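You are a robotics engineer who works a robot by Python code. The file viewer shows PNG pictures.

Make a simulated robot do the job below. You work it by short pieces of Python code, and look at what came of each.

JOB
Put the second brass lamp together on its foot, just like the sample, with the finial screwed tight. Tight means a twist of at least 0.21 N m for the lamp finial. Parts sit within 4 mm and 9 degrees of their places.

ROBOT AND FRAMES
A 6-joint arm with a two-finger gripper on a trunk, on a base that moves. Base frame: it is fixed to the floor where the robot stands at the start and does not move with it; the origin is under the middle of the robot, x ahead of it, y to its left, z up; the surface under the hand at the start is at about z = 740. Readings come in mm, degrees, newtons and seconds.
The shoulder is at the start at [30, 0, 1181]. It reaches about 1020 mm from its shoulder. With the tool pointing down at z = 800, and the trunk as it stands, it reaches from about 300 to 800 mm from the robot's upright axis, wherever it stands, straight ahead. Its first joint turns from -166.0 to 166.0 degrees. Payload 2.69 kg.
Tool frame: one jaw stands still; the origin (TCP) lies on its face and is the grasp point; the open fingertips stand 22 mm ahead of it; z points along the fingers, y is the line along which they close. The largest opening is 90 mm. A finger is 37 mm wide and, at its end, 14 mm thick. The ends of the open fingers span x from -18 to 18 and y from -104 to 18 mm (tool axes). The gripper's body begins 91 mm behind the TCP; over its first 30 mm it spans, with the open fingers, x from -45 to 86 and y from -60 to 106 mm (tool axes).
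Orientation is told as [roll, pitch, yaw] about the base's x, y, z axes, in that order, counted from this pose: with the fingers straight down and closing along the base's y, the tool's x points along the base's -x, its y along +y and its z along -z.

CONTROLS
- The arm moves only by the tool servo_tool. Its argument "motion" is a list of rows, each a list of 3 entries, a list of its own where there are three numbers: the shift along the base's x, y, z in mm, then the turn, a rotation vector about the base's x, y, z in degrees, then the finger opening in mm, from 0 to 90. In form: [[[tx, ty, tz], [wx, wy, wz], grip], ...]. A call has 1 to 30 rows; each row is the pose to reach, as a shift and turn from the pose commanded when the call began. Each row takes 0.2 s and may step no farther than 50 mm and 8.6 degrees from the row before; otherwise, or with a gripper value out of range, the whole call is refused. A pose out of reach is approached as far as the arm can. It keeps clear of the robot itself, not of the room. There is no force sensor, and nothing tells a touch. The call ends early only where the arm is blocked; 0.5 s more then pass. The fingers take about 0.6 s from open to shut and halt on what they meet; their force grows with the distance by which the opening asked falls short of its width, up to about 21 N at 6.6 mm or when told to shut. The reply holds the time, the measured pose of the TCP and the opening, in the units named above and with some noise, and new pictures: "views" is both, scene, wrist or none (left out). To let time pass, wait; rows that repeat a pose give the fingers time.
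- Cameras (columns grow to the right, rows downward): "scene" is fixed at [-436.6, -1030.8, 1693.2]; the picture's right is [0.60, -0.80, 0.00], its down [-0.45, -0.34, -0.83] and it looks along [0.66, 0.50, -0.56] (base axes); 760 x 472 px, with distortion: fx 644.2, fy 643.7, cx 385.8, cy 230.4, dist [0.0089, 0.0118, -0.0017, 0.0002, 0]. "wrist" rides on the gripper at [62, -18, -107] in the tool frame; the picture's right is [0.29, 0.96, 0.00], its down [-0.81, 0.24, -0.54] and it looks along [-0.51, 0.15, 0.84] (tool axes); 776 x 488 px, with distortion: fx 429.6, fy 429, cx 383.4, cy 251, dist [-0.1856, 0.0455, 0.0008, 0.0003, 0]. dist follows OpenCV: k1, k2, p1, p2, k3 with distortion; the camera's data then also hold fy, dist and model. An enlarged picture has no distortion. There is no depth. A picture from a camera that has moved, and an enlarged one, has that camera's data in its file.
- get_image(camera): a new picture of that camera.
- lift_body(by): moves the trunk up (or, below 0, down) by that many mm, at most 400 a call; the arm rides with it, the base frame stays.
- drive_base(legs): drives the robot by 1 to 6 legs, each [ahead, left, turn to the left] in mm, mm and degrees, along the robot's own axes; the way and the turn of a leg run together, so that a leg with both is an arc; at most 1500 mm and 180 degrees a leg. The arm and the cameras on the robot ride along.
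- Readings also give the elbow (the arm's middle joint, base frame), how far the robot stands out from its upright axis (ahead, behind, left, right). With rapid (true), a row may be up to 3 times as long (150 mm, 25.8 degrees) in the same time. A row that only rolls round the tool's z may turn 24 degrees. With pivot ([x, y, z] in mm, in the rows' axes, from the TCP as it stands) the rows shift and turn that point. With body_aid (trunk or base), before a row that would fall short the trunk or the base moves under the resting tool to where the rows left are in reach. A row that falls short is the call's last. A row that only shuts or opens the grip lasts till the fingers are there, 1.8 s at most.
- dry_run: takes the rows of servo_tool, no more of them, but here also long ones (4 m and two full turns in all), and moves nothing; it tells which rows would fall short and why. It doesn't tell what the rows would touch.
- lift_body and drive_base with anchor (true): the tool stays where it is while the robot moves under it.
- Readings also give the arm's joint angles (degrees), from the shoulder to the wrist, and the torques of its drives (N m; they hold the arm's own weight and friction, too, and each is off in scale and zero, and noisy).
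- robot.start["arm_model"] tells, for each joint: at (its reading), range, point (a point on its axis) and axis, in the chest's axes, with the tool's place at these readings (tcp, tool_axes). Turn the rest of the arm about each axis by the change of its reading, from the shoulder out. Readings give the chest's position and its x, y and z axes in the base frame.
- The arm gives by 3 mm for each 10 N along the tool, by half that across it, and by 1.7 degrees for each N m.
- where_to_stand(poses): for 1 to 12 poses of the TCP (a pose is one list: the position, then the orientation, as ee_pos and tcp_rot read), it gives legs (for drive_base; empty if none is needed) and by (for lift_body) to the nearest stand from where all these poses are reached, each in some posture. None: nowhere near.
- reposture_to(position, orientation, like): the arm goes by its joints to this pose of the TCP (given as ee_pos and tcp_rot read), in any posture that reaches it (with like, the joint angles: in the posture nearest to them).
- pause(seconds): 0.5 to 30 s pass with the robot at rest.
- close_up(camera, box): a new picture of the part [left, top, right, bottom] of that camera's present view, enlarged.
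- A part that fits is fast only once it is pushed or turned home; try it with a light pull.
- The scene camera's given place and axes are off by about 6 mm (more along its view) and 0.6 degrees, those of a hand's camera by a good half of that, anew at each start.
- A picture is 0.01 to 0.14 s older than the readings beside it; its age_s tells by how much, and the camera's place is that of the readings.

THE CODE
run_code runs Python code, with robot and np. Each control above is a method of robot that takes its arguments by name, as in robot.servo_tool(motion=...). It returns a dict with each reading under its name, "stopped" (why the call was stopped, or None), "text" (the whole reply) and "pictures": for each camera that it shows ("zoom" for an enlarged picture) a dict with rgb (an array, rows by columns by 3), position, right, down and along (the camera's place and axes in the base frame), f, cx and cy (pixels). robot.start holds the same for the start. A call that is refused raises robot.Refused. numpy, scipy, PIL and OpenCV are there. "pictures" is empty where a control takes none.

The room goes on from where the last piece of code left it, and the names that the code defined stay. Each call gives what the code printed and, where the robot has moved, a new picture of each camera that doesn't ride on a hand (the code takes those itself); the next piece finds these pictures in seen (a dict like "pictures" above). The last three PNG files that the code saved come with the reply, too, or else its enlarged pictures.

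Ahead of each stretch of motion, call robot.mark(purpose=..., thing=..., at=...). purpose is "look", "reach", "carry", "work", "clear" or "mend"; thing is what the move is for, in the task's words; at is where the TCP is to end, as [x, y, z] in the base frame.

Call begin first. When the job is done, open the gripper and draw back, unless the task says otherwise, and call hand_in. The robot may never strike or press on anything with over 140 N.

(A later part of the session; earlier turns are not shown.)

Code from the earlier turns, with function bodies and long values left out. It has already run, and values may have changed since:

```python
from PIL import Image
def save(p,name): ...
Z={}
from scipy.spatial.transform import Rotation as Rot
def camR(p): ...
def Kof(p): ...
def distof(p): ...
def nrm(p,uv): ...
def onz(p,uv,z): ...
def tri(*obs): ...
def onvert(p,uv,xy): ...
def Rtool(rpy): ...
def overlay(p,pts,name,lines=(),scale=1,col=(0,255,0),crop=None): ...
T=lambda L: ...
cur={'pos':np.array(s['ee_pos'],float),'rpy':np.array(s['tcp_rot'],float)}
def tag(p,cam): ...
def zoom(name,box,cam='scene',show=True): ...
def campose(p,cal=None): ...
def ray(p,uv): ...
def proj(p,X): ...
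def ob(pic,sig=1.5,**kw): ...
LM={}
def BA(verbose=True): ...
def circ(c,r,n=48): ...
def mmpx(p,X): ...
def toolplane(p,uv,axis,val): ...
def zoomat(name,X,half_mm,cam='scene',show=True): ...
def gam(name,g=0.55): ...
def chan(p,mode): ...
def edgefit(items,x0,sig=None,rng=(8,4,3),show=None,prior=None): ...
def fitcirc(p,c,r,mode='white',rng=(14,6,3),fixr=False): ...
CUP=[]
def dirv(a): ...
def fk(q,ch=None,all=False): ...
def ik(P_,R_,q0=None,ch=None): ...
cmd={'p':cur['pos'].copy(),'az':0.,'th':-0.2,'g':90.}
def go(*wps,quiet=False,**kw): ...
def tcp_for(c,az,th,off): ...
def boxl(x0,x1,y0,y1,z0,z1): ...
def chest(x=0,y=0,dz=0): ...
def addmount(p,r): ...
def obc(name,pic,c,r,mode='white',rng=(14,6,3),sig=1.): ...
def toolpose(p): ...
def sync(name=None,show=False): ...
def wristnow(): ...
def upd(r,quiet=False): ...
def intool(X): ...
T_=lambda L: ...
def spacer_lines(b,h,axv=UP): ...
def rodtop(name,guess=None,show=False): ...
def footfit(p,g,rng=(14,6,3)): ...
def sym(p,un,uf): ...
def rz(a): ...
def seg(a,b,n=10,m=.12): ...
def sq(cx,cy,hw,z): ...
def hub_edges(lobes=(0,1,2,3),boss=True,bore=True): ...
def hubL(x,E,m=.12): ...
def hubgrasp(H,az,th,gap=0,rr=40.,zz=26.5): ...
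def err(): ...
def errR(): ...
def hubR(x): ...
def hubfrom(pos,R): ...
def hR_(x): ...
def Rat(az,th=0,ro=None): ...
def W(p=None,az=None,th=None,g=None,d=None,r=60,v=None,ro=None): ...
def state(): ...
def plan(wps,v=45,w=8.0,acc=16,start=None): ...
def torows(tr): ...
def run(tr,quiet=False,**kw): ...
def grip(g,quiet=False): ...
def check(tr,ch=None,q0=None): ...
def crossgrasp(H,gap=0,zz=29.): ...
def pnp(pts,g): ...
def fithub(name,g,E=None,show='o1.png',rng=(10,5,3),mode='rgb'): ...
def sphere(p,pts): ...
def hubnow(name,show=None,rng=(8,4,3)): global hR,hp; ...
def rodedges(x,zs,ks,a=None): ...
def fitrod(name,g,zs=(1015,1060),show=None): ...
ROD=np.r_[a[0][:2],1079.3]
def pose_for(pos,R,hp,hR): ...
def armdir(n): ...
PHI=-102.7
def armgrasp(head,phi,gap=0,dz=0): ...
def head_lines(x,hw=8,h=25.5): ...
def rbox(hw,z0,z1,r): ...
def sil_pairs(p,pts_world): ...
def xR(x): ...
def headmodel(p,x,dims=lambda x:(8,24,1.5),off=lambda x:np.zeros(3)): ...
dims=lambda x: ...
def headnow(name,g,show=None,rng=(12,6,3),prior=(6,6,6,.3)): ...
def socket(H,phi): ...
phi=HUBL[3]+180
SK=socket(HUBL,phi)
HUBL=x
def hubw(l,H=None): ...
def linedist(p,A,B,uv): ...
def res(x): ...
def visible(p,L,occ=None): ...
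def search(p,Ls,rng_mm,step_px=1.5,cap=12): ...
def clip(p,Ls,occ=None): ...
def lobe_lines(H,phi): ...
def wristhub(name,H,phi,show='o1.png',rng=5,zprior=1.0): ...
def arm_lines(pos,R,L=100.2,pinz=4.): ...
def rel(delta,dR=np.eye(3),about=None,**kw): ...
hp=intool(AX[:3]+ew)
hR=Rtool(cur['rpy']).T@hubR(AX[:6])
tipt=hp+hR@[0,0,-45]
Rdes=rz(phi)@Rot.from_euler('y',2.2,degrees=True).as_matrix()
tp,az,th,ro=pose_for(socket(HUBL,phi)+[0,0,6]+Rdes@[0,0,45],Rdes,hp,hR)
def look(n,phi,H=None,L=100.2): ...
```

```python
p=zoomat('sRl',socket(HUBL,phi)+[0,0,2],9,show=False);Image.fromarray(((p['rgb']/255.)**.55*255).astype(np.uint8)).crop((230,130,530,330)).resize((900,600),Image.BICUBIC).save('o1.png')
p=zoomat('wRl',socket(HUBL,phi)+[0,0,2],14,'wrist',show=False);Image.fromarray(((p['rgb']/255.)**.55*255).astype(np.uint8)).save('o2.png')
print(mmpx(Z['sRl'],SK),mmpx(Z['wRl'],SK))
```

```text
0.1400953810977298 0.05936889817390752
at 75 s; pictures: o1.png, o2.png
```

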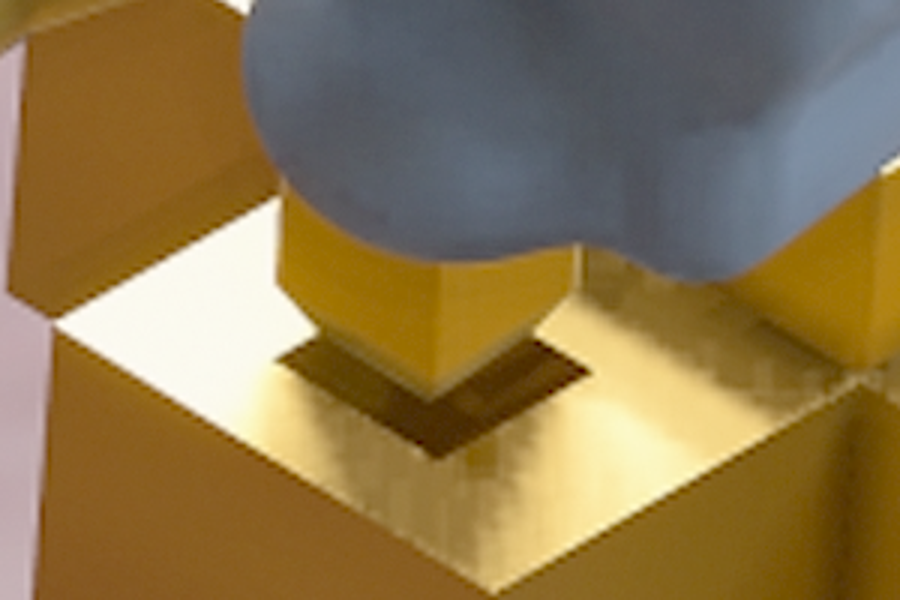

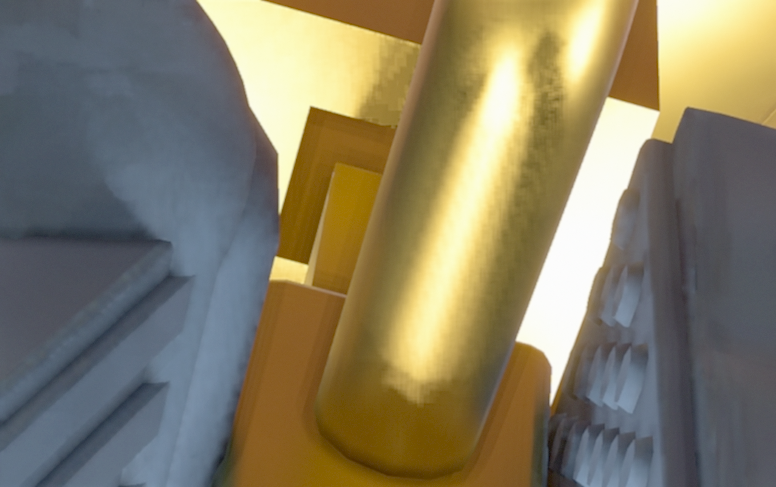

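```python
ex=wristhub('wRm',HUBL,phi,None)
tipw=socket(HUBL,phi)+rz(phi)@[-1.7,-1.9,0];tipt=intool(tipw+ex[:3]);print(tipt,hp+hR@[0,0,-45.5])
def arm_lines(pos,R,L=100.2,pinz=4.):
    tr_=lambda a:np.array(a,float)@R.T+pos
    out=[tr_(sq(0,0,8,0)),tr_(sq(0,0,8,-25)),tr_(sq(0,0,5,-42.9)),tr_(sq(0,0,3.55,-45.5))]
    out+=[tr_([[sx*5,sy*5,-25],[sx*5,sy*5,-42.9]]) for sx in(-1,1) for sy in(-1,1)]
    out+=[tr_(circ([L,0,pinz],2.5)),tr_(circ([L,0,pinz-10.5],11))]
    return out
hp=tipt+hR@[0,0,45.5]
def closeups(n,phi,H=None,ex=np.zeros(3)):
    H=HUBL if H is None else H;S=socket(H,phi);Ls=arm_lines(T_(hp)-ex[:3],Rtool(cur['rpy'])@hR)[2:3]+[np.array(sq(27.7,0,5.27,24))@rz(phi).T+H[:3]]
    p=zoomat('s'+n+'c',S+[0,0,3],9,show=False);p['rgb']=((p['rgb']/255.)**.55*255).astype(np.uint8);c=proj(p,S+[0,0,3])[0].astype(int);overlay(p,np.vstack([L[:4] for L in Ls]),'o2.png',scale=3,crop=(c[0]-130,c[1]-85,c[0]+130,c[1]+85))
    p=zoomat('w'+n+'c',S+[0,0,2],14,'wrist',show=False);p['rgb']=((p['rgb']/255.)**.55*255).astype(np.uint8);overlay(p,np.vstack([L[:4] for L in Ls])+ex[:3],'o3.png')
def look(n,phi,H=None,show=None):
    H=HUBL if H is None else H
    ex=wristhub('w'+n,H,phi,show);Rw=Rtool(cur['rpy'])@hR;d=T_(tipt)-ex[:3]-socket(H,phi)
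    print('tip-socket',d,'radial/tangential',(rz(-phi)@d),'arm turn',Rot.from_matrix(rz(-phi)@Rw).as_rotvec(degrees=True),'rod in tool',intool([*ROD[:2],cur['pos'][2]+96]+ex[:3]))
    closeups(n,phi,H,ex);return d
robot.mark(purpose='mend',thing='long arm',at=(cmd['p']+[0,0,13]).tolist())
go(W(d=[0,0,9],r=2),W(d=rz(phi)@[1.2,1.4,4]),v=5);d=look('Rn',phi)
```

```text
wrist hub shift [-2.95, -1.25, 2.42, 0.01] 0.42 8.9
[-4.  -9.6 44.8] [ -4.  -10.3  46.5]
t 76.3 pos [ 586.6 -509.1  920.8] err [-1.1 -3.2  1.5] [-0.09, 0.02, -0.05] g 15.5 q [44.3, 56.3, 0.0, 55.8, 7.0, 61.2, -34.9] tq [-0.06, -32.71, 1.07, -9.07, 0.1, -0.23, 0.13] 
wrist hub shift [-1.07, -0.86, 0.77, -0.01] 0.5 10.1
tip-socket [-1.1 -0.2  2.8] radial/tangential [1.  0.5 2.8] arm turn [ 0.1  2.2 -0. ] rod in tool [-53.3  -5.4 -89.9]
at 76 s; pictures: scene, o2.png, o3.png
```

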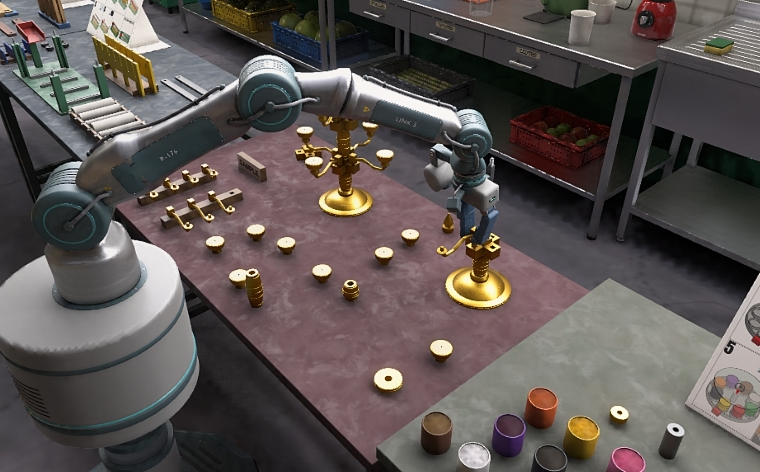

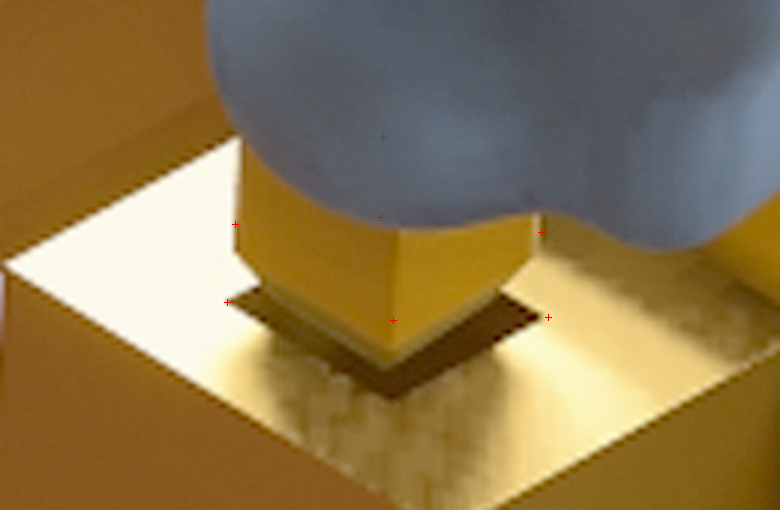

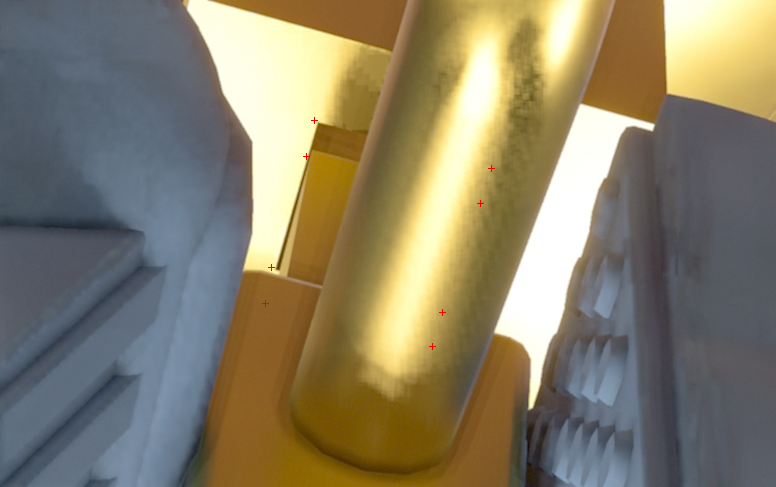

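```python
robot.mark(purpose='carry',thing='long arm',at=(cmd['p']+[0,0,-22]).tolist())
go(W(d=[0,0,-11]),v=3.5);print(cmd['p']);zoomat('sRo',socket(HUBL,phi)+[0,0,12],28)
```

```text
t 77.4 pos [ 587.5 -508.9  911.2] err [-0.1 -3.   2.9] [-0.12, -0.26, -0.15] g 15.5 q [44.3, 56.8, 0.0, 56.5, 7.2, 59.8, -35.1] tq [1.34, -31.48, 1.28, -7.75, -0.32, 0.27, 0.09] 
[ 587.7 -505.9  908.4]
at 77 s; pictures: scene, sRo.png
```

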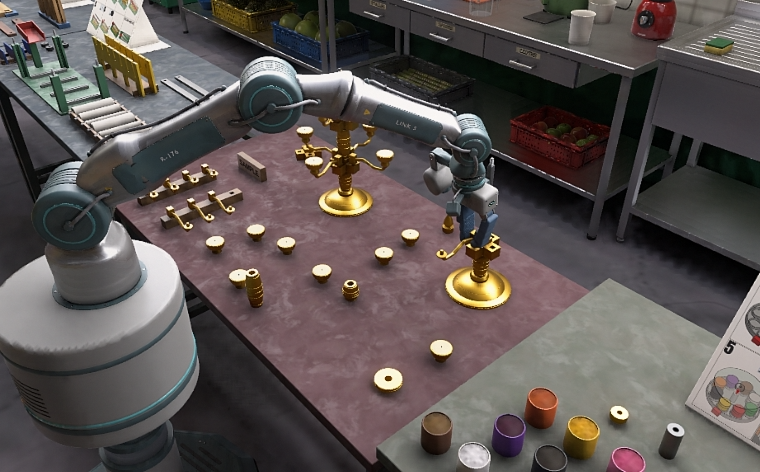

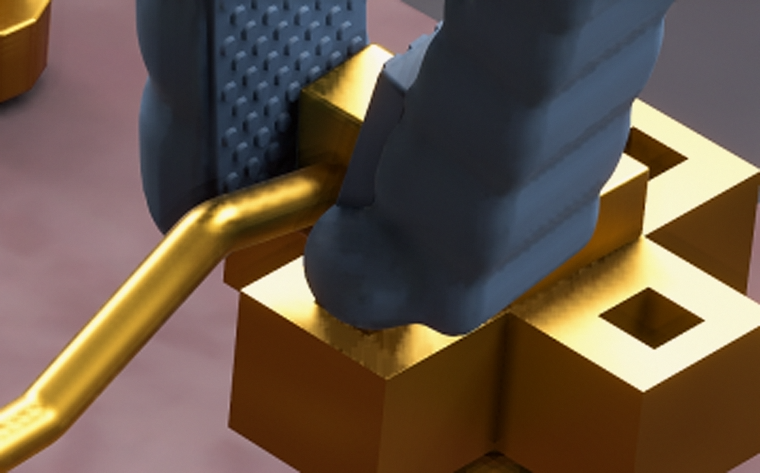

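```python
robot.mark(purpose='work',thing='long arm',at=(cmd['p']+[0,0,-13]).tolist())
go(W(d=[0,0,-16]),v=3.5);print(cmd['p']);zoomat('sRp',socket(HUBL,phi)+[-25,0,12],45);zoomat('wRp',socket(HUBL,phi)+[0,0,8],25,'wrist')
```

```text
t 78.8 pos [ 587.1 -508.2  900.1] err [-0.6 -2.3  7.8] [-0.28, -0.13, -0.1] g 15.5 q [44.3, 57.8, 0.0, 56.2, 7.1, 59.1, -35.1] tq [2.92, -24.3, 0.87, -4.47, -0.89, 0.79, 0.05] 
[ 587.7 -505.9  892.4]
at 79 s; pictures: scene, sRp.png, wRp.png
```

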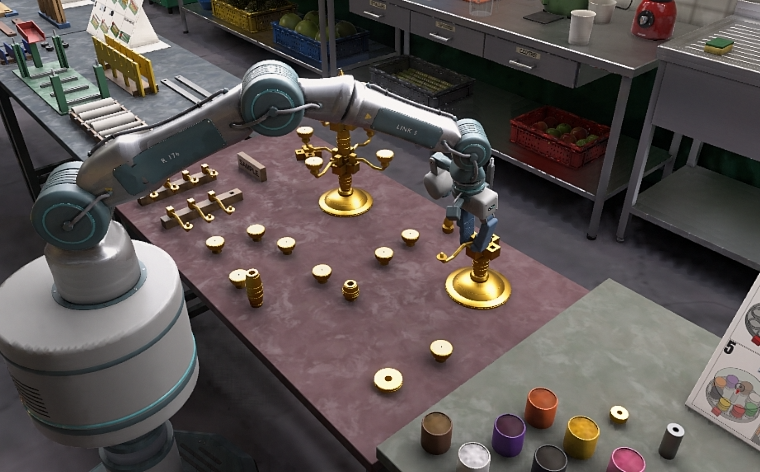

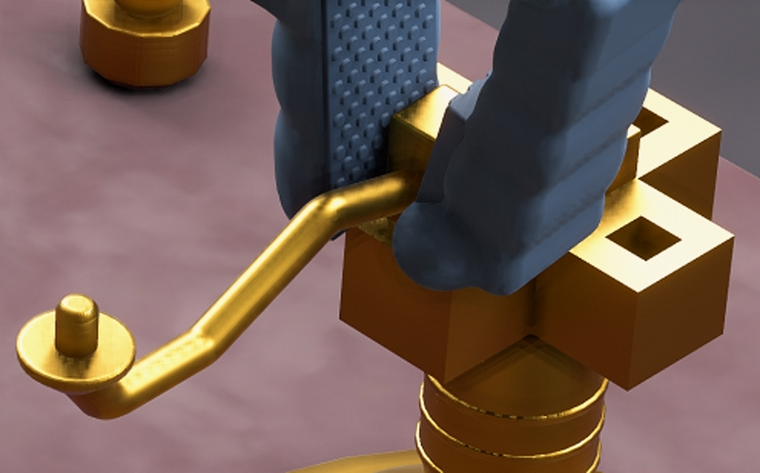

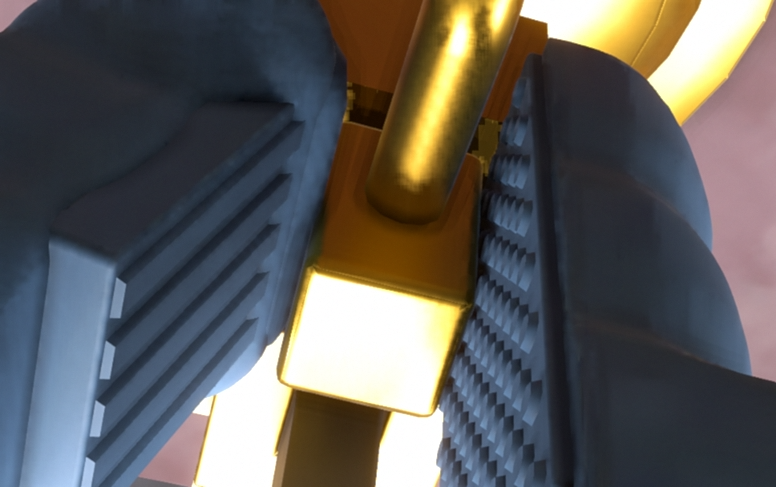

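```python
p=zoomat('sRq',HUBL[:3]+[0,0,24],40,show=False);Eh3=hub_edges(lobes=(3,),boss=False,bore=False)
x,e=edgefit([(p,lambda x:hubL(x,Eh3)+[seg(a,b)@rz(x[3]).T+x[:3] for a,b in [([-39,-13.75,0],[-39,13.75,0]),([-39,13.75,0],[-39,13.75,20]),([-39,-13.75,0],[-39,-13.75,14])]],'rgb')],HUBL,rng=(10,5,3),prior=[9,9,.01,9]);print('hub',np.round(x,2).tolist(),e);Hn=x
ph=Hn[3]+180;Sk=socket(Hn,ph)
print('pin top',onvert(Z['sRp'],(77,303),Sk+100.2*dirv(ph)),Sk+100.2*dirv(ph),'seat',onvert(Z['sRp'],(76,346),Sk+100.2*dirv(ph)))
c=Sk+rz(ph)@[7.56,-7.56,0];print('head corner',onvert(Z['sRp'],(393,118),c),c)
# the sample's near arm
p=zoomat('smpl',np.r_[LM['sc1'][:2],905],36);print(LM['sc1'],LM['cupw4'])
a=np.array([734.,-42.5,0]);print('sample lobe/head',onvert(Z['sh1'],(316,308),a-39*dirv(4.4)-13.75*dirv(94.4)),onvert(Z['sh1'],(285,150),a-27.7*dirv(4.4)))
```

```text
hub [624.29, -524.79, 849.3, -12.61] 0.5061243347441953
pin top [ 498.7 -495.5  903.8] [ 499.5 -496.9  873.3] seat [ 498.9 -495.8  893.9]
head corner [ 591.3 -509.3  899.1] [ 591.5 -509.7  873.3]
[606.8 -52.5 931.1] [ 432.5 -217.5  774.1]
sample lobe/head [696.8 -60.  872.5] [706.8 -45.1 898.1]
at 79 s; pictures: smpl.png
```

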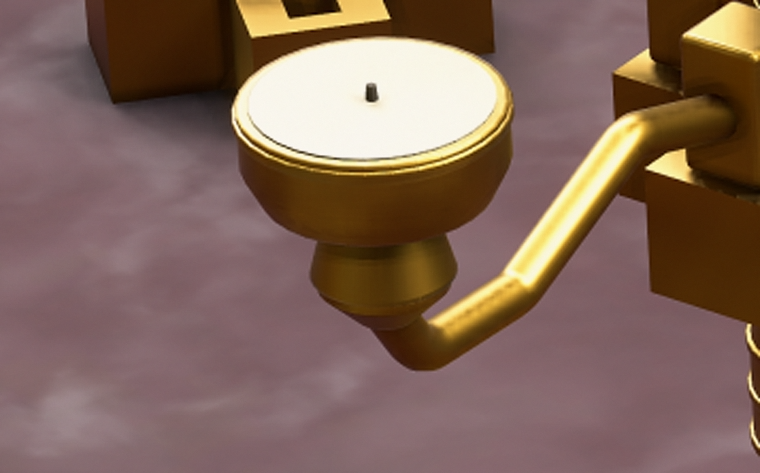

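```python
def armstate(n,phi,L=100.2,H=None,show=True):
    H=HUBL if H is None else H;c=socket(H,phi)+L*dirv(phi)+[0,0,24];p=zoomat(n,c,17,show=False)
    f=lambda x:[circ(x[:3],11.1,60)]
    e,sc=search(p,f(c),6);x,r=edgefit([(p,f,'gold')],c+e,rng=(5,3),prior=[5,5,5]);X=onvert(p,proj(p,x)[0],c)
    print('seat',X,'height over lobe',round(X[2]-H[2]-24,1),'side',(X-c)[:2],round(r,2))
    if show: overlay(p,[X],'o3.png',f(x))
    return X
armstate('sRs',ph,show=False)
peg=hp+hR@[0,0,-35]
go(rel([0,0,-5],Rot.from_rotvec(-1.7*dirv(cmd['az']),degrees=True).as_matrix(),peg),v=2.5,w=1);print(cmd);armstate('sRt',ph);zoomat('wRt',socket(HUBL,phi)+[0,0,8],25,'wrist')
```

```text
seat [ 498.9 -495.8  894.4] height over lobe 21.1 side [-0.6  1.1] 1.11
t 79.8 pos [ 588.9 -507.6  895.8] err [ 1.  -2.6  8.7] [-0.37, -0.64, -0.03] g 15.5 q [43.8, 57.0, 0.0, 58.4, 5.8, 56.3, -34.4] tq [3.92, -21.64, 0.91, -2.58, -1.55, 1.52, 0.08] 
{'p': array([ 587.9, -505. ,  887.1]), 'az': np.float64(-12.24473011545075), 'th': np.float64(8.72646806551971), 'g': np.float64(0.0), 'ro': np.float64(0.03943855830786602)}
seat [ 498.7 -495.4  892.7] height over lobe 19.4 side [-0.9  1.5] 1.08
at 80 s; pictures: scene, o3.png, wRt.png
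```

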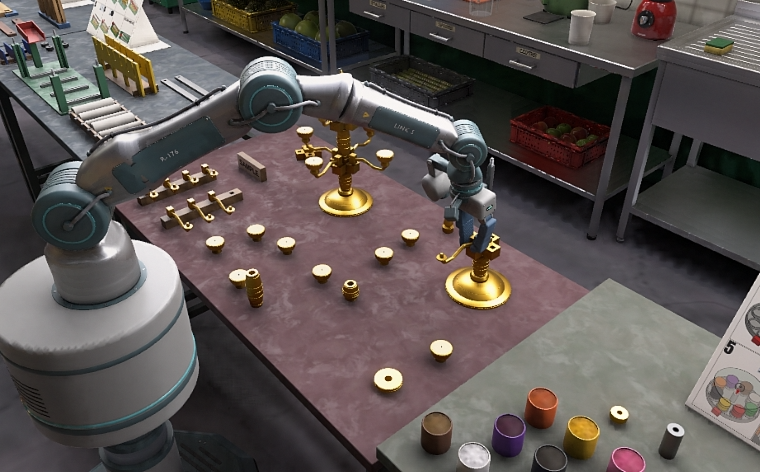

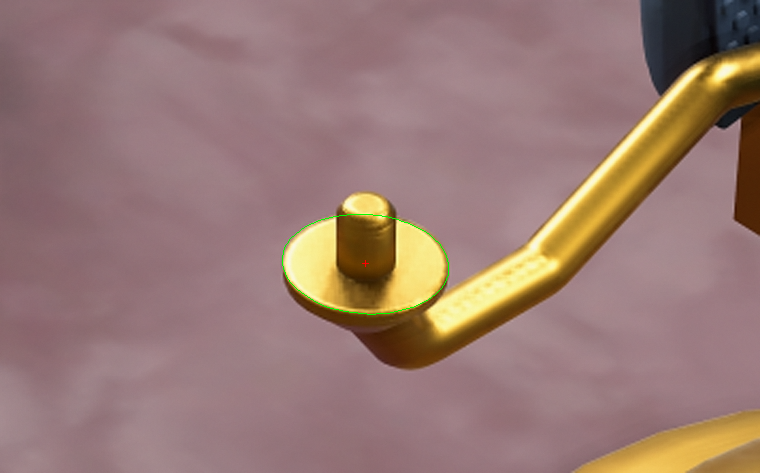

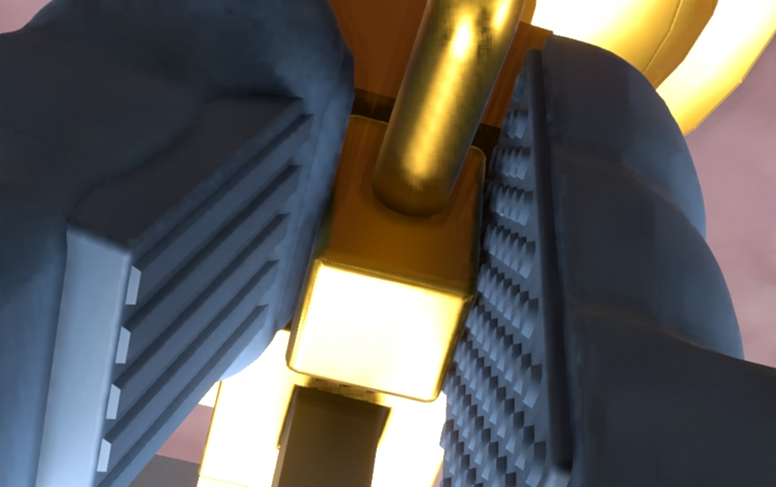

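```python
go(W(d=[0,0,10.5]),v=4);print(cmd);armstate('sRu',ph);zoomat('wRu',socket(HUBL,phi)+[0,0,8],25,'wrist')
```

```text
t 80.5 pos [ 588.9 -508.1  897. ] err [ 1.  -3.1 -0.6] [0.06, -0.13, -0.15] g 15.5 q [43.8, 57.0, 0.0, 58.1, 5.7, 57.1, -34.2] tq [1.75, -34.52, 1.27, -8.16, -0.67, 0.85, 0.12] 
{'p': array([ 587.9, -505. ,  897.6]), 'az': np.float64(-12.24473011545075), 'th': np.float64(8.72646806551971), 'g': np.float64(0.0), 'ro': np.float64(0.03943855830786602)}
seat [ 498.8 -495.5  893.8] height over lobe 20.5 side [-0.8  1.4] 0.84
at 81 s; pictures: scene, o3.png, wRu.png
```

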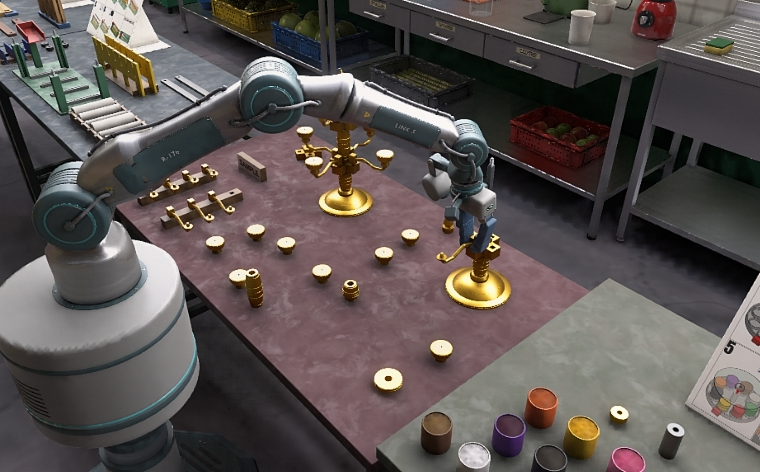

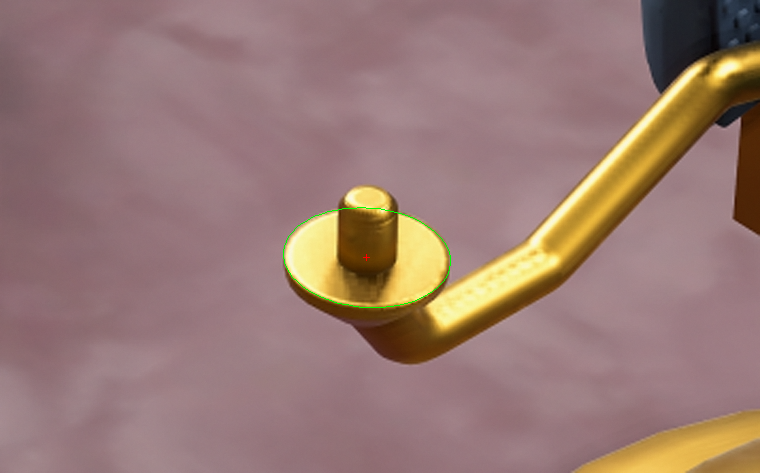

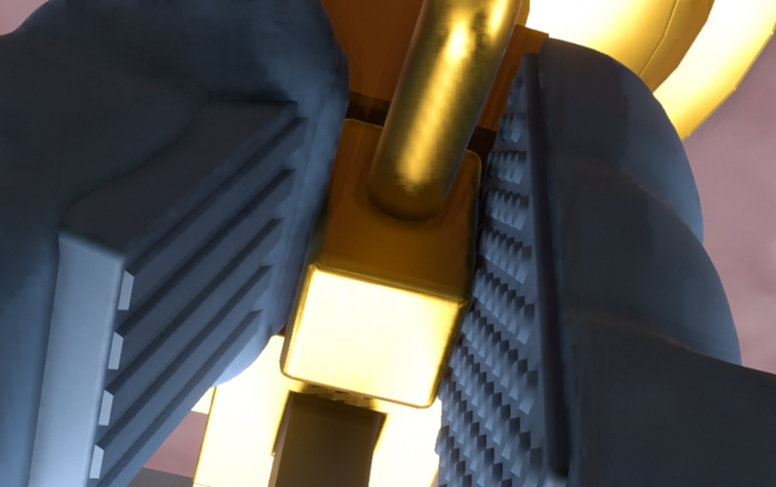

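```python
robot.mark(purpose='clear',thing='long arm',at=(cmd['p']+[-15,5,60]).tolist())
grip(28);Rt_=Rat(cmd['az'],cmd['th']);zt=Rt_[:,2]
go(W(d=2*Rt_[:,1]-3*zt,r=2,v=6),W(d=-32*zt+3*Rt_[:,0],r=10),W(d=[-25,10,25]),v=20)
armstate('sRv',ph,show=False);p=zoomat('sRw',HUBL[:3]+[-10,0,24],42);zoomat('wRw',socket(HUBL,phi)+[0,0,8],35,'wrist')
E5=hub_edges(lobes=(3,),boss=True,bore=False)
def hubvis(x): 
    R=hubR(x);return hubL(x,E5)+[seg(a,b)@R.T+x[:3] for a,b in [([-39,-13.75,0],[-39,13.75,0]),([-39,13.75,0],[-39,13.75,20]),([-39,-13.75,0],[-39,-13.75,20]),([-13.75,-39,0],[13.75,-39,0]),([13.75,-39,0],[13.75,-39,24]),([39,-13.75,24],[39,13.75,24]),([39,-13.75,24],[39,-13.75,10]),([-13.75,39,0],[-13.75,39,24])]]
x,e=edgefit([(p,hubvis,'rgb')],np.r_[HUBL,0,0],rng=(10,5,3),prior=[9,9,.05,9,9,9]);print('hub',np.round(x,2).tolist(),e);overlay(p,[],'sRw.png',hubvis(x))
```

```text
t 81.4 pos [ 586.2 -505.8  898.2] err [-1.6 -0.8  0.6] [0.09, -0.03, -0.09] g 28.7 q [43.8, 56.9, 0.0, 58.1, 5.6, 57.4, -34.1] tq [-0.43, -32.22, 0.98, -8.56, 0.03, -0.34, 0.11] 
t 82.9 pos [ 554.3 -493.4  958.8] err [-0.9 -2.2  2. ] [0.1, -0.13, -0.16] g 28.7 q [44.8, 47.8, 0.0, 66.5, 5.8, 58.2, -35.2] tq [-0.38, -30.39, 1.07, -8.86, 0.0, -0.19, 0.18] 
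seat [ 498.9 -495.8  895.6] height over lobe 22.3 side [-0.7  1.2] 0.67
hub [624.32, -524.94, 849.3, -13.07, 0.03, -0.21] 0.4601729283792301
at 83 s; pictures: scene, wRw.png, sRw.png
```

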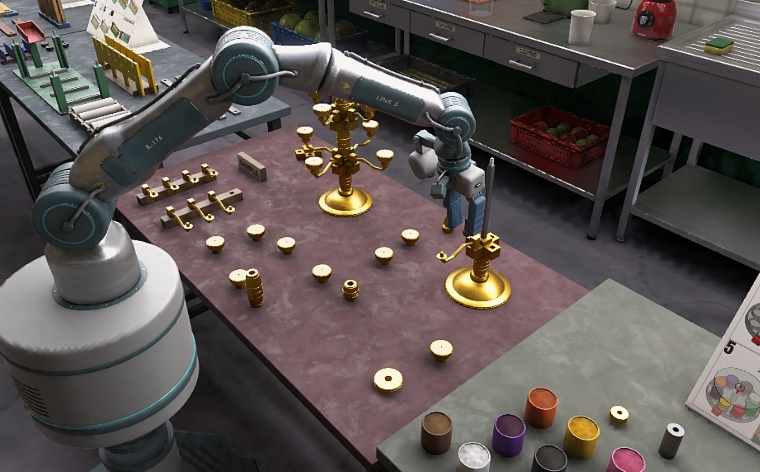

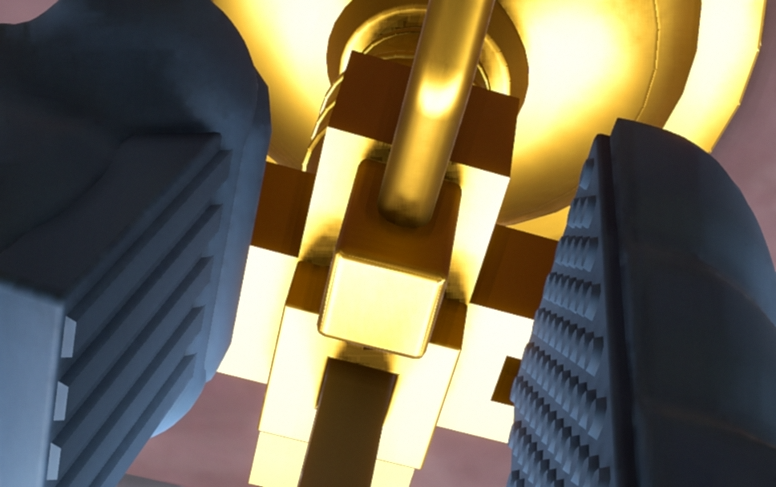

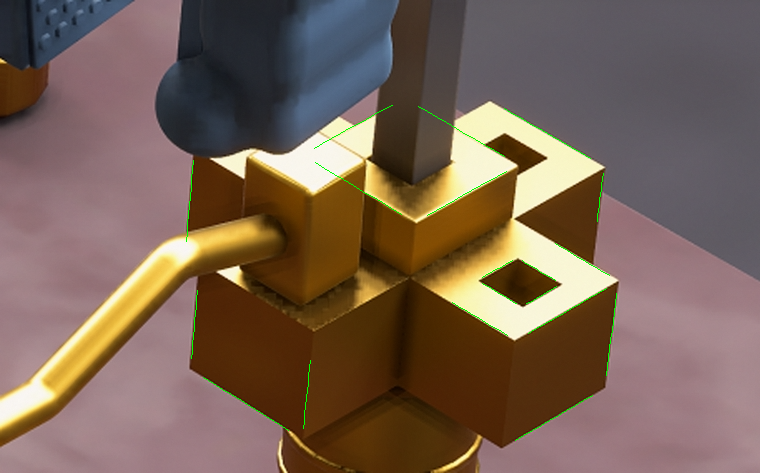

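```python
HUBL=np.array([624.32,-524.9,849.3,-13.1]);ph=HUBL[3]+180
def headtop(p,g,rng=(8,4,3)):
    E=[([7.3,-6,0],[7.3,6,0]),([-7.3,-6,0],[-7.3,6,0]),([-6,7.3,0],[6,7.3,0]),([-6,-7.3,0],[6,-7.3,0])]
    f=lambda x:[seg(a,b)@rz(g[3]).T+x[:3] for a,b in E];x,e=edgefit([(p,f,'white')],g[:3],rng=rng,prior=[5,5,5]);return onvert(p,proj(p,x)[0],g[:2]),e
S=socket(HUBL,ph);print('mine',headtop(Z['sRw'],np.r_[S+[0,0,25.3],ph])[0]-S)
# sample hub
p=zoomat('smpH',[734,-42.5,880],42,show=False)
f=lambda x:[seg(a,b)@rz(x[3]).T+x[:3] for a,b in [([-39,-13.75,0],[-39,13.75,0]),([-39,13.75,0],[-39,13.75,20]),([-39,-13.75,0],[-39,-13.75,20]),([-13.75,-39,0],[13.75,-39,0]),([13.75,-39,0],[13.75,-39,24]),([-39,-13.75,24],[-39,13.75,24]),([-13.75,-39,24],[13.75,-39,24]),([-13.75,-39,0],[-13.75,-39,24])]]
xs,e=edgefit([(p,f,'rgb')],[734.5,-43,849.3,4.4],rng=(10,5,3),prior=[9,9,.01,9]);print('sample hub',xs,e)
Ss=socket(xs,xs[3]+180);print('sample',headtop(p,np.r_[Ss+[0,0,25.3],xs[3]+180])[0]-Ss)
c=Ss+100.2*dirv(xs[3]+180);w=onvert(Z['smpl'],(371,85),c);print('sample wick top over lobe',w[2]-Ss[2],w[:2]-c[:2])
c=CUP[5];print('wick top on table',onvert(Z['c1'],(377,149),onz(Z['c1'],(373,319),740))[2]-740)
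for n in ('L3','L2','S4','S3'):
    L=100.2 if n[0]=='L' else 55.3;h=LM[n+'h'];q=zoomat('tmp',h,17,show=False);a=headtop(q,np.r_[h,PHI]);h=a[0]
    c=h+L*dirv(PHI)+[0,0,-5];q=zoomat('tmp',c,17,show=False);f=lambda x:[circ(x[:3],11.1,60)];e,sc=search(q,f(c),6);x,r=edgefit([(q,f,'gold')],c+e,rng=(5,3),prior=[5,5,5]);X=onvert(q,proj(q,x)[0],c);print(n,h,'seat-head',X[2]-h[2],(X-c)[:2])
```

```text
mine [-0.1  0.3 24.7]
sample hub [733.3 -44.1 849.3   4.1] 0.2668781004746364
sample [ 0.1 -0.1 25.6]
sample wick top over lobe 59.848493574911345 [ 0.1 -0.1]
wick top on table 33.80922202331101
L3 [496.1 227.5 789.6] seat-head -4.8647515922029925 [-1.   0.8]
L2 [436.8 241.7 791.1] seat-head -5.981294644158083 [ 0.6 -0.4]
S4 [586.1 361.1 791.2] seat-head -3.660341714192896 [ 0.1 -0.1]
S3 [528.3 373.9 791.3] seat-head -3.7781431260236786 [-0.5  0.4]
at 83 s; pictures: 326_zoom.png, 327_zoom.png, 328_zoom.png
```

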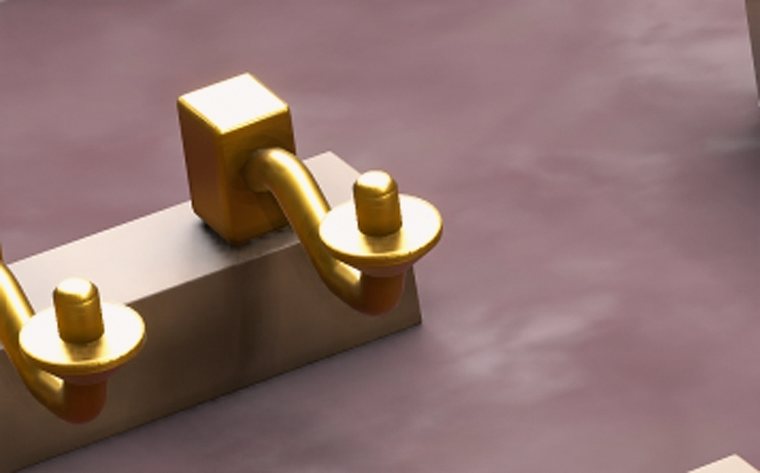

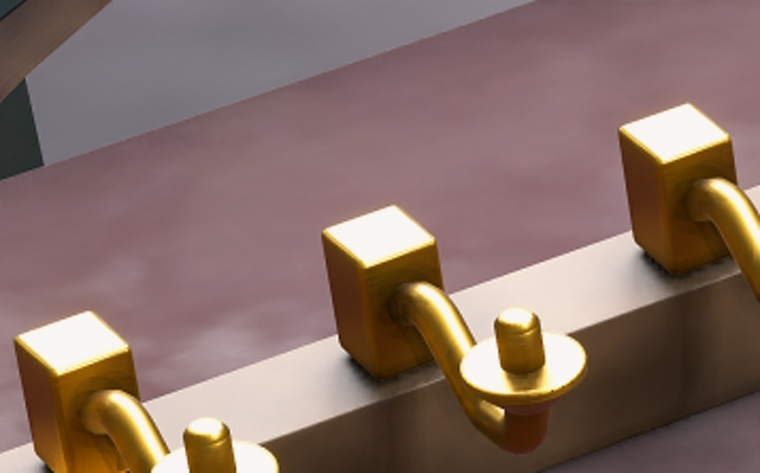

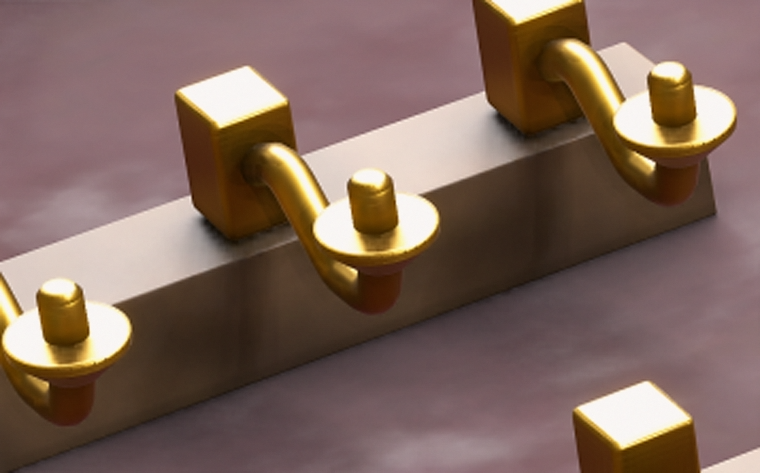

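```python
DROOP=3.6;RTH=14.6
def armgrasp(head,phi,gap=0,dz=0): return np.array(head)+8.6*dirv(phi)+(9.2+gap)*dirv(phi+270)+[0,0,-0.2+dz]
def headmodel2(p,x,pitch=DROOP):
    Rp=Rot.from_euler('y',pitch,degrees=True).as_matrix();B=rbox(8,-25,0,1.5)@Rp.T
    pts=lambda x:B@rz(x[3]).T+x[:3];pr=sil_pairs(p,pts(x))
    def f(x): P_=pts(x).reshape(-1,3);return [seg(P_[a],P_[b],10,.05) for a,b in pr]
    return f
def rackfit(tagn,row,k,others,show='o1.png'):
    g=np.r_[LM[row+'%dh'%k][:2],791,PHI];p=zoomat('w'+tagn+'0',g[:3]-[0,0,10],22,'wrist',show=False);e,sc=search(p,headmodel2(p,g)(g),6);g[:3]+=e
    items=[(p,headmodel2(p,g),'gold')]
    for j in others:
        off=lambda x,j=j:np.r_[x[:3]+60*(j-k)*dirv(x[3]+90),x[3]]
        q=zoomat('w'+tagn+str(j),off(g)[:3]-[0,0,10],22,'wrist',show=False);fj=headmodel2(q,off(g));items.append((q,lambda x,fj=fj,off=off:fj(off(x)),'gold'))
    x,e=edgefit(items,g,rng=(14,8,4,3),prior=[3,3,1,.3]);print('head',np.round(x,2).tolist(),round(e,2),'tool',intool(x[:3]))
    if show: overlay(p,[x[:3]],show,items[0][1](x))
    return x
gp=armgrasp(LM['L3h'],PHI,3)
robot.mark(purpose='reach',thing='long arm',at=gp.tolist())
tr=plan([W([490,-330,975],10,10,30,ro=0,r=120),W([440,-20,930],50,13,r=200),W(gp+[-12,-22,85],PHI+180,RTH,30,r=40),W(gp+[-2,-8,45])]);check(tr)
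run(tr);HD=rackfit('S','L',3,[2,1]);sync('wS',True)
```

```text
rows 20 err 0.0 min [-20.   15.7   0.   69.1   5.6  22.  -88.4] max [ 44.2  46.5   0.  130.9  33.9  57.  -36. ] step [5.7 5.  0.  8.6 2.3 3.4 5.1]
t 88.2 pos [482.3 212.8 835.6] err [ 2.4 -1.3  0.1] [0.14, 0.14, 0.06] g 29.1 q [-19.4, 34.1, 0.0, 119.6, 35.0, 22.1, -90.1] tq [0.99, -22.07, 0.57, -4.87, 0.05, -0.15, 0.0] 
head [499.31, 230.12, 792.19, -102.31] 0.78 tool [ -9.  -12.9  47.2]
at 88 s; pictures: scene, o1.png, wS.png
```

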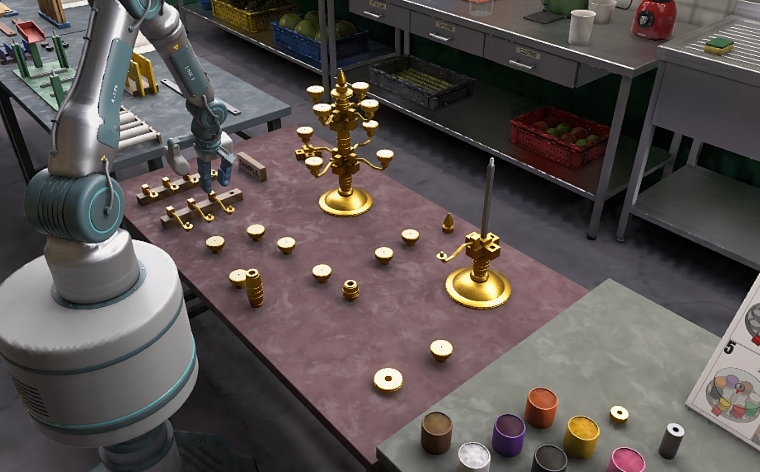

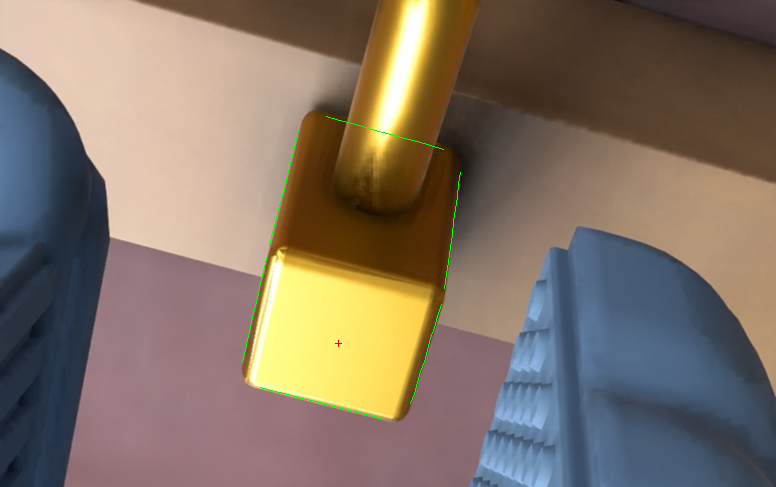

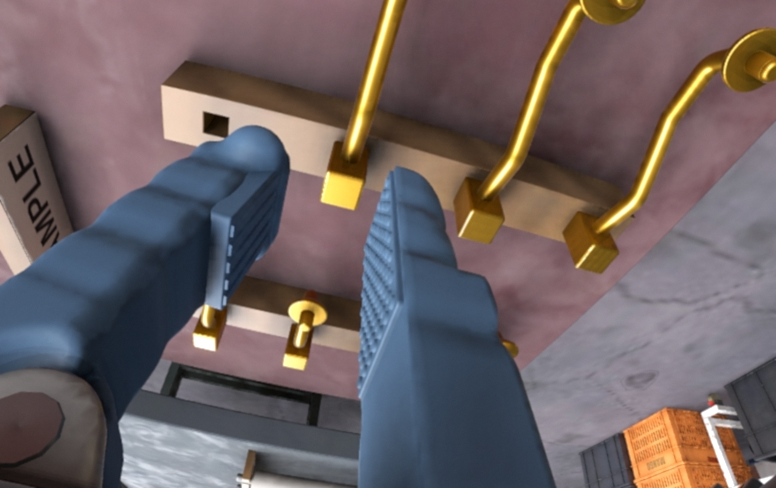

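```python
def headfit(name,g,show=None,rng=(8,4,3)):
    p=zoomat(name,np.array(g[:3])-[0,0,10],22,'wrist',show=False);e,sc=search(p,headmodel2(p,g)(g),3.5);g=np.r_[g[:3]+e,g[3]];f=headmodel2(p,g)
    x,e=edgefit([(p,f,'gold')],g,rng=rng,prior=[1,1,.5,.1]);print('head',np.round(x,2).tolist(),round(e,2),'tool',intool(x[:3]))
    if show: overlay(p,[x[:3]],show,f(x))
    return x
def pick_arm(HD,n,dest,thing='long arm'):
    global hp,hR,tipt
    d=armgrasp(HD[:3],HD[3],2.0,.8)-cur['pos']
    go(W(d=[d[0],d[1],d[2]+22],az=HD[3]+180,r=8),W(d=[0,0,-22],v=10),v=20)
    x=headfit('w'+n+'a',HD,'o1.png');d=armgrasp(x[:3],x[3],0.2,0)-cur['pos'];print('last shift',d)
    assert np.linalg.norm(d)<4.5
    d[2]=np.clip(d[2],-1.5,1)
    a=state();a[:3]+=d;a[5]=22;b=a.copy();b[5]=0;R=rz(x[3])@Rot.from_euler('y',DROOP,degrees=True).as_matrix()
    hp=(x[:3]-cur['pos']-d)@Rtool(cur['rpy']);hR=Rtool(cur['rpy']).T@R;tipt=hp+hR@[0,0,-45.5];print('hp',hp,'tip',tipt)
    run([a,b,b,b])
    robot.mark(purpose='carry',thing=thing,at=list(dest))
    up=R[:,2]
    go(W(d=22*up,v=8,r=3),W(d=[0,0,20],v=14))
    p=zoomat('w'+n+'b',T_(hp+hR@[0,0,-22]),20,'wrist',show=False);p['rgb']=((p['rgb']/255.)**.7*255).astype(np.uint8);Ls=arm_lines(T_(hp),Rtool(cur['rpy'])@hR);overlay(p,np.vstack([Ls[0][:4],Ls[2][:4]]),'o2.png')
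def arm_lines(pos,R,L=100.2):
    tr_=lambda a:np.array(a,float)@R.T+pos
    out=[tr_(sq(0,0,8,0)),tr_(sq(0,0,8,-25)),tr_(sq(0,0,5,-42.9)),tr_(sq(0,0,3.55,-45.5))]
    out+=[tr_([[sx*5,sy*5,-25],[sx*5,sy*5,-42.9]]) for sx in(-1,1) for sy in(-1,1)]
    out+=[tr_(circ([L,0,10.4],2.5)),tr_(circ([L,0,.4],11))]
    return out
pick_arm(HD,'S',[607,-558,898])
p=zoomat('sSb',T_(hp+hR@[40,0,-20]),30,show=False);overlay(p,[],'o3.png',[L for i,L in enumerate(arm_lines(T_(hp),Rtool(cur['rpy'])@hR)) if i in(0,2,8,9)])
```

```text
t 89.4 pos [484.8 225.3 793.5] err [ 0.6 -0.2  0.8] [0.07, 0.2, -0.25] g 29.1 q [-20.6, 39.9, 0.0, 117.8, 41.9, 18.6, -96.2] tq [0.04, -22.6, 0.45, -4.34, 0.12, -0.13, 0.05] 
head [498.41, 231.94, 790.56, -102.28] 0.48 tool [ -8.5 -11.9   5.2]
last shift [ 2.6  0.3 -3.1]
hp [-8.  -9.4  3.5] tip [ 0.7 -9.5 48.2]
t 90.5 pos [487.6 225.  791.5] err [ 0.8 -0.7  0.3] [0.02, 0.33, 0.22] g 15.3 q [-20.5, 40.3, 0.0, 117.1, 41.3, 19.1, -96.2] tq [0.55, -22.63, 1.0, -4.26, 0.14, -0.32, 0.04] 
t 91.9 pos [486.6 221.7 833.7] err [ 0.1 -2.6  0.5] [0.12, 0.21, 0.15] g 15.3 q [-20.2, 34.9, 0.0, 118.0, 33.9, 22.7, -88.5] tq [-0.11, -21.96, 0.88, -6.0, 0.18, -0.08, 0.05]
at 92 s; pictures: scene, o1.png, o2.png, o3.png
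```

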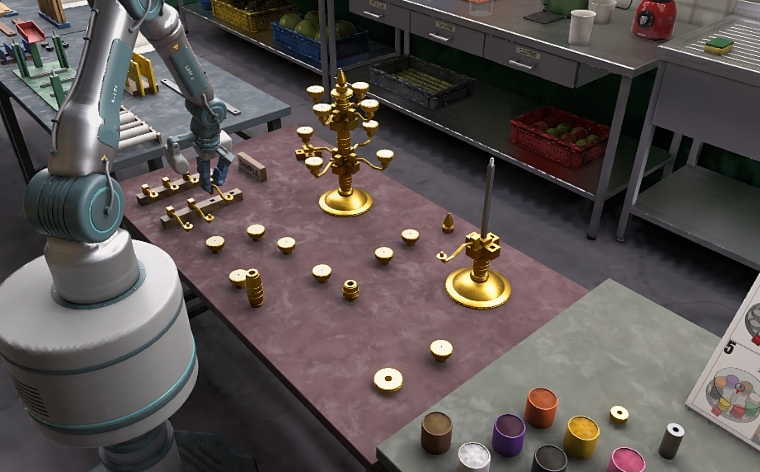

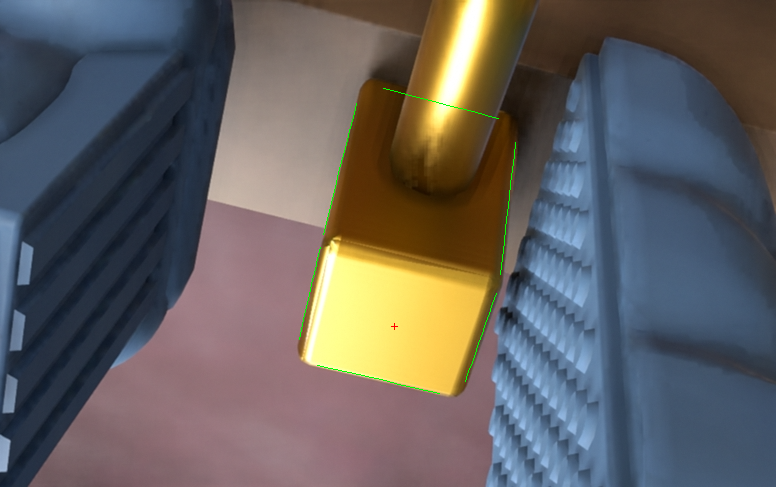

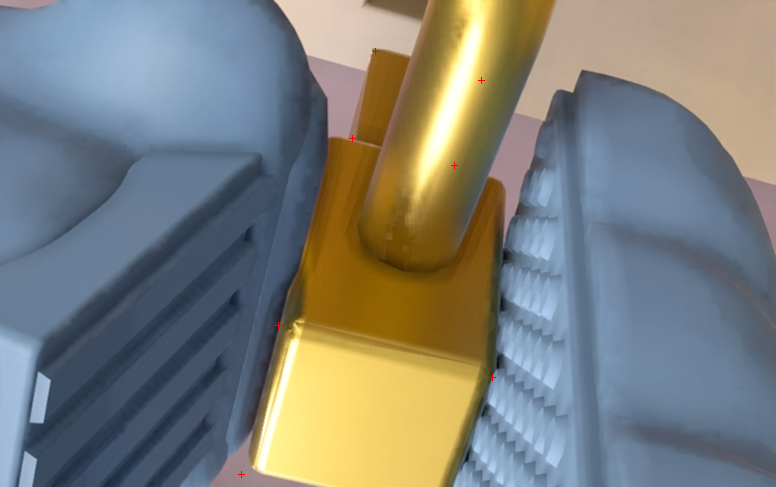

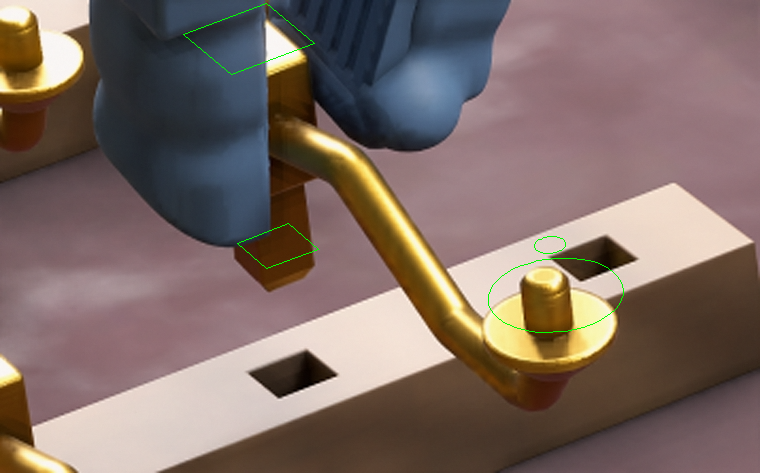

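```python
pos=T_(hp);R=Rtool(cur['rpy'])@hR
def seatfit(name,c,show=None,rng=7):
    q=zoomat(name,c,17,show=False);f=lambda x:[circ(x[:3],11.1,60)];e,sc=search(q,f(c),rng);x,r=edgefit([(q,f,'gold')],c+e,rng=(5,3),prior=[5,5,5])
    if show: overlay(q,[x],show,f(x))
    return tuple(proj(q,x)[0])
uv=seatfit('sSc',pos+R@[100.2,0,-3],'o1.png');print(uv)
p=zoomat('sSd',pos+R@[0,0,-24],12,show=False);Image.fromarray(((p['rgb']/255.)**.55*255).astype(np.uint8)).save('o2.png');print(p['rgb'].shape,mmpx(p,pos))
p=zoomat('wSd',pos+R@[0,0,-12],20,'wrist',show=False);Image.fromarray(((p['rgb']/255.)**.7*255).astype(np.uint8)).save('o3.png')
```

```text
(np.float64(371.3221871424703), np.float64(248.62179778919494))
(473, 760, 3) 0.17200155606714446
at 92 s; pictures: o1.png, o2.png, o3.png
```

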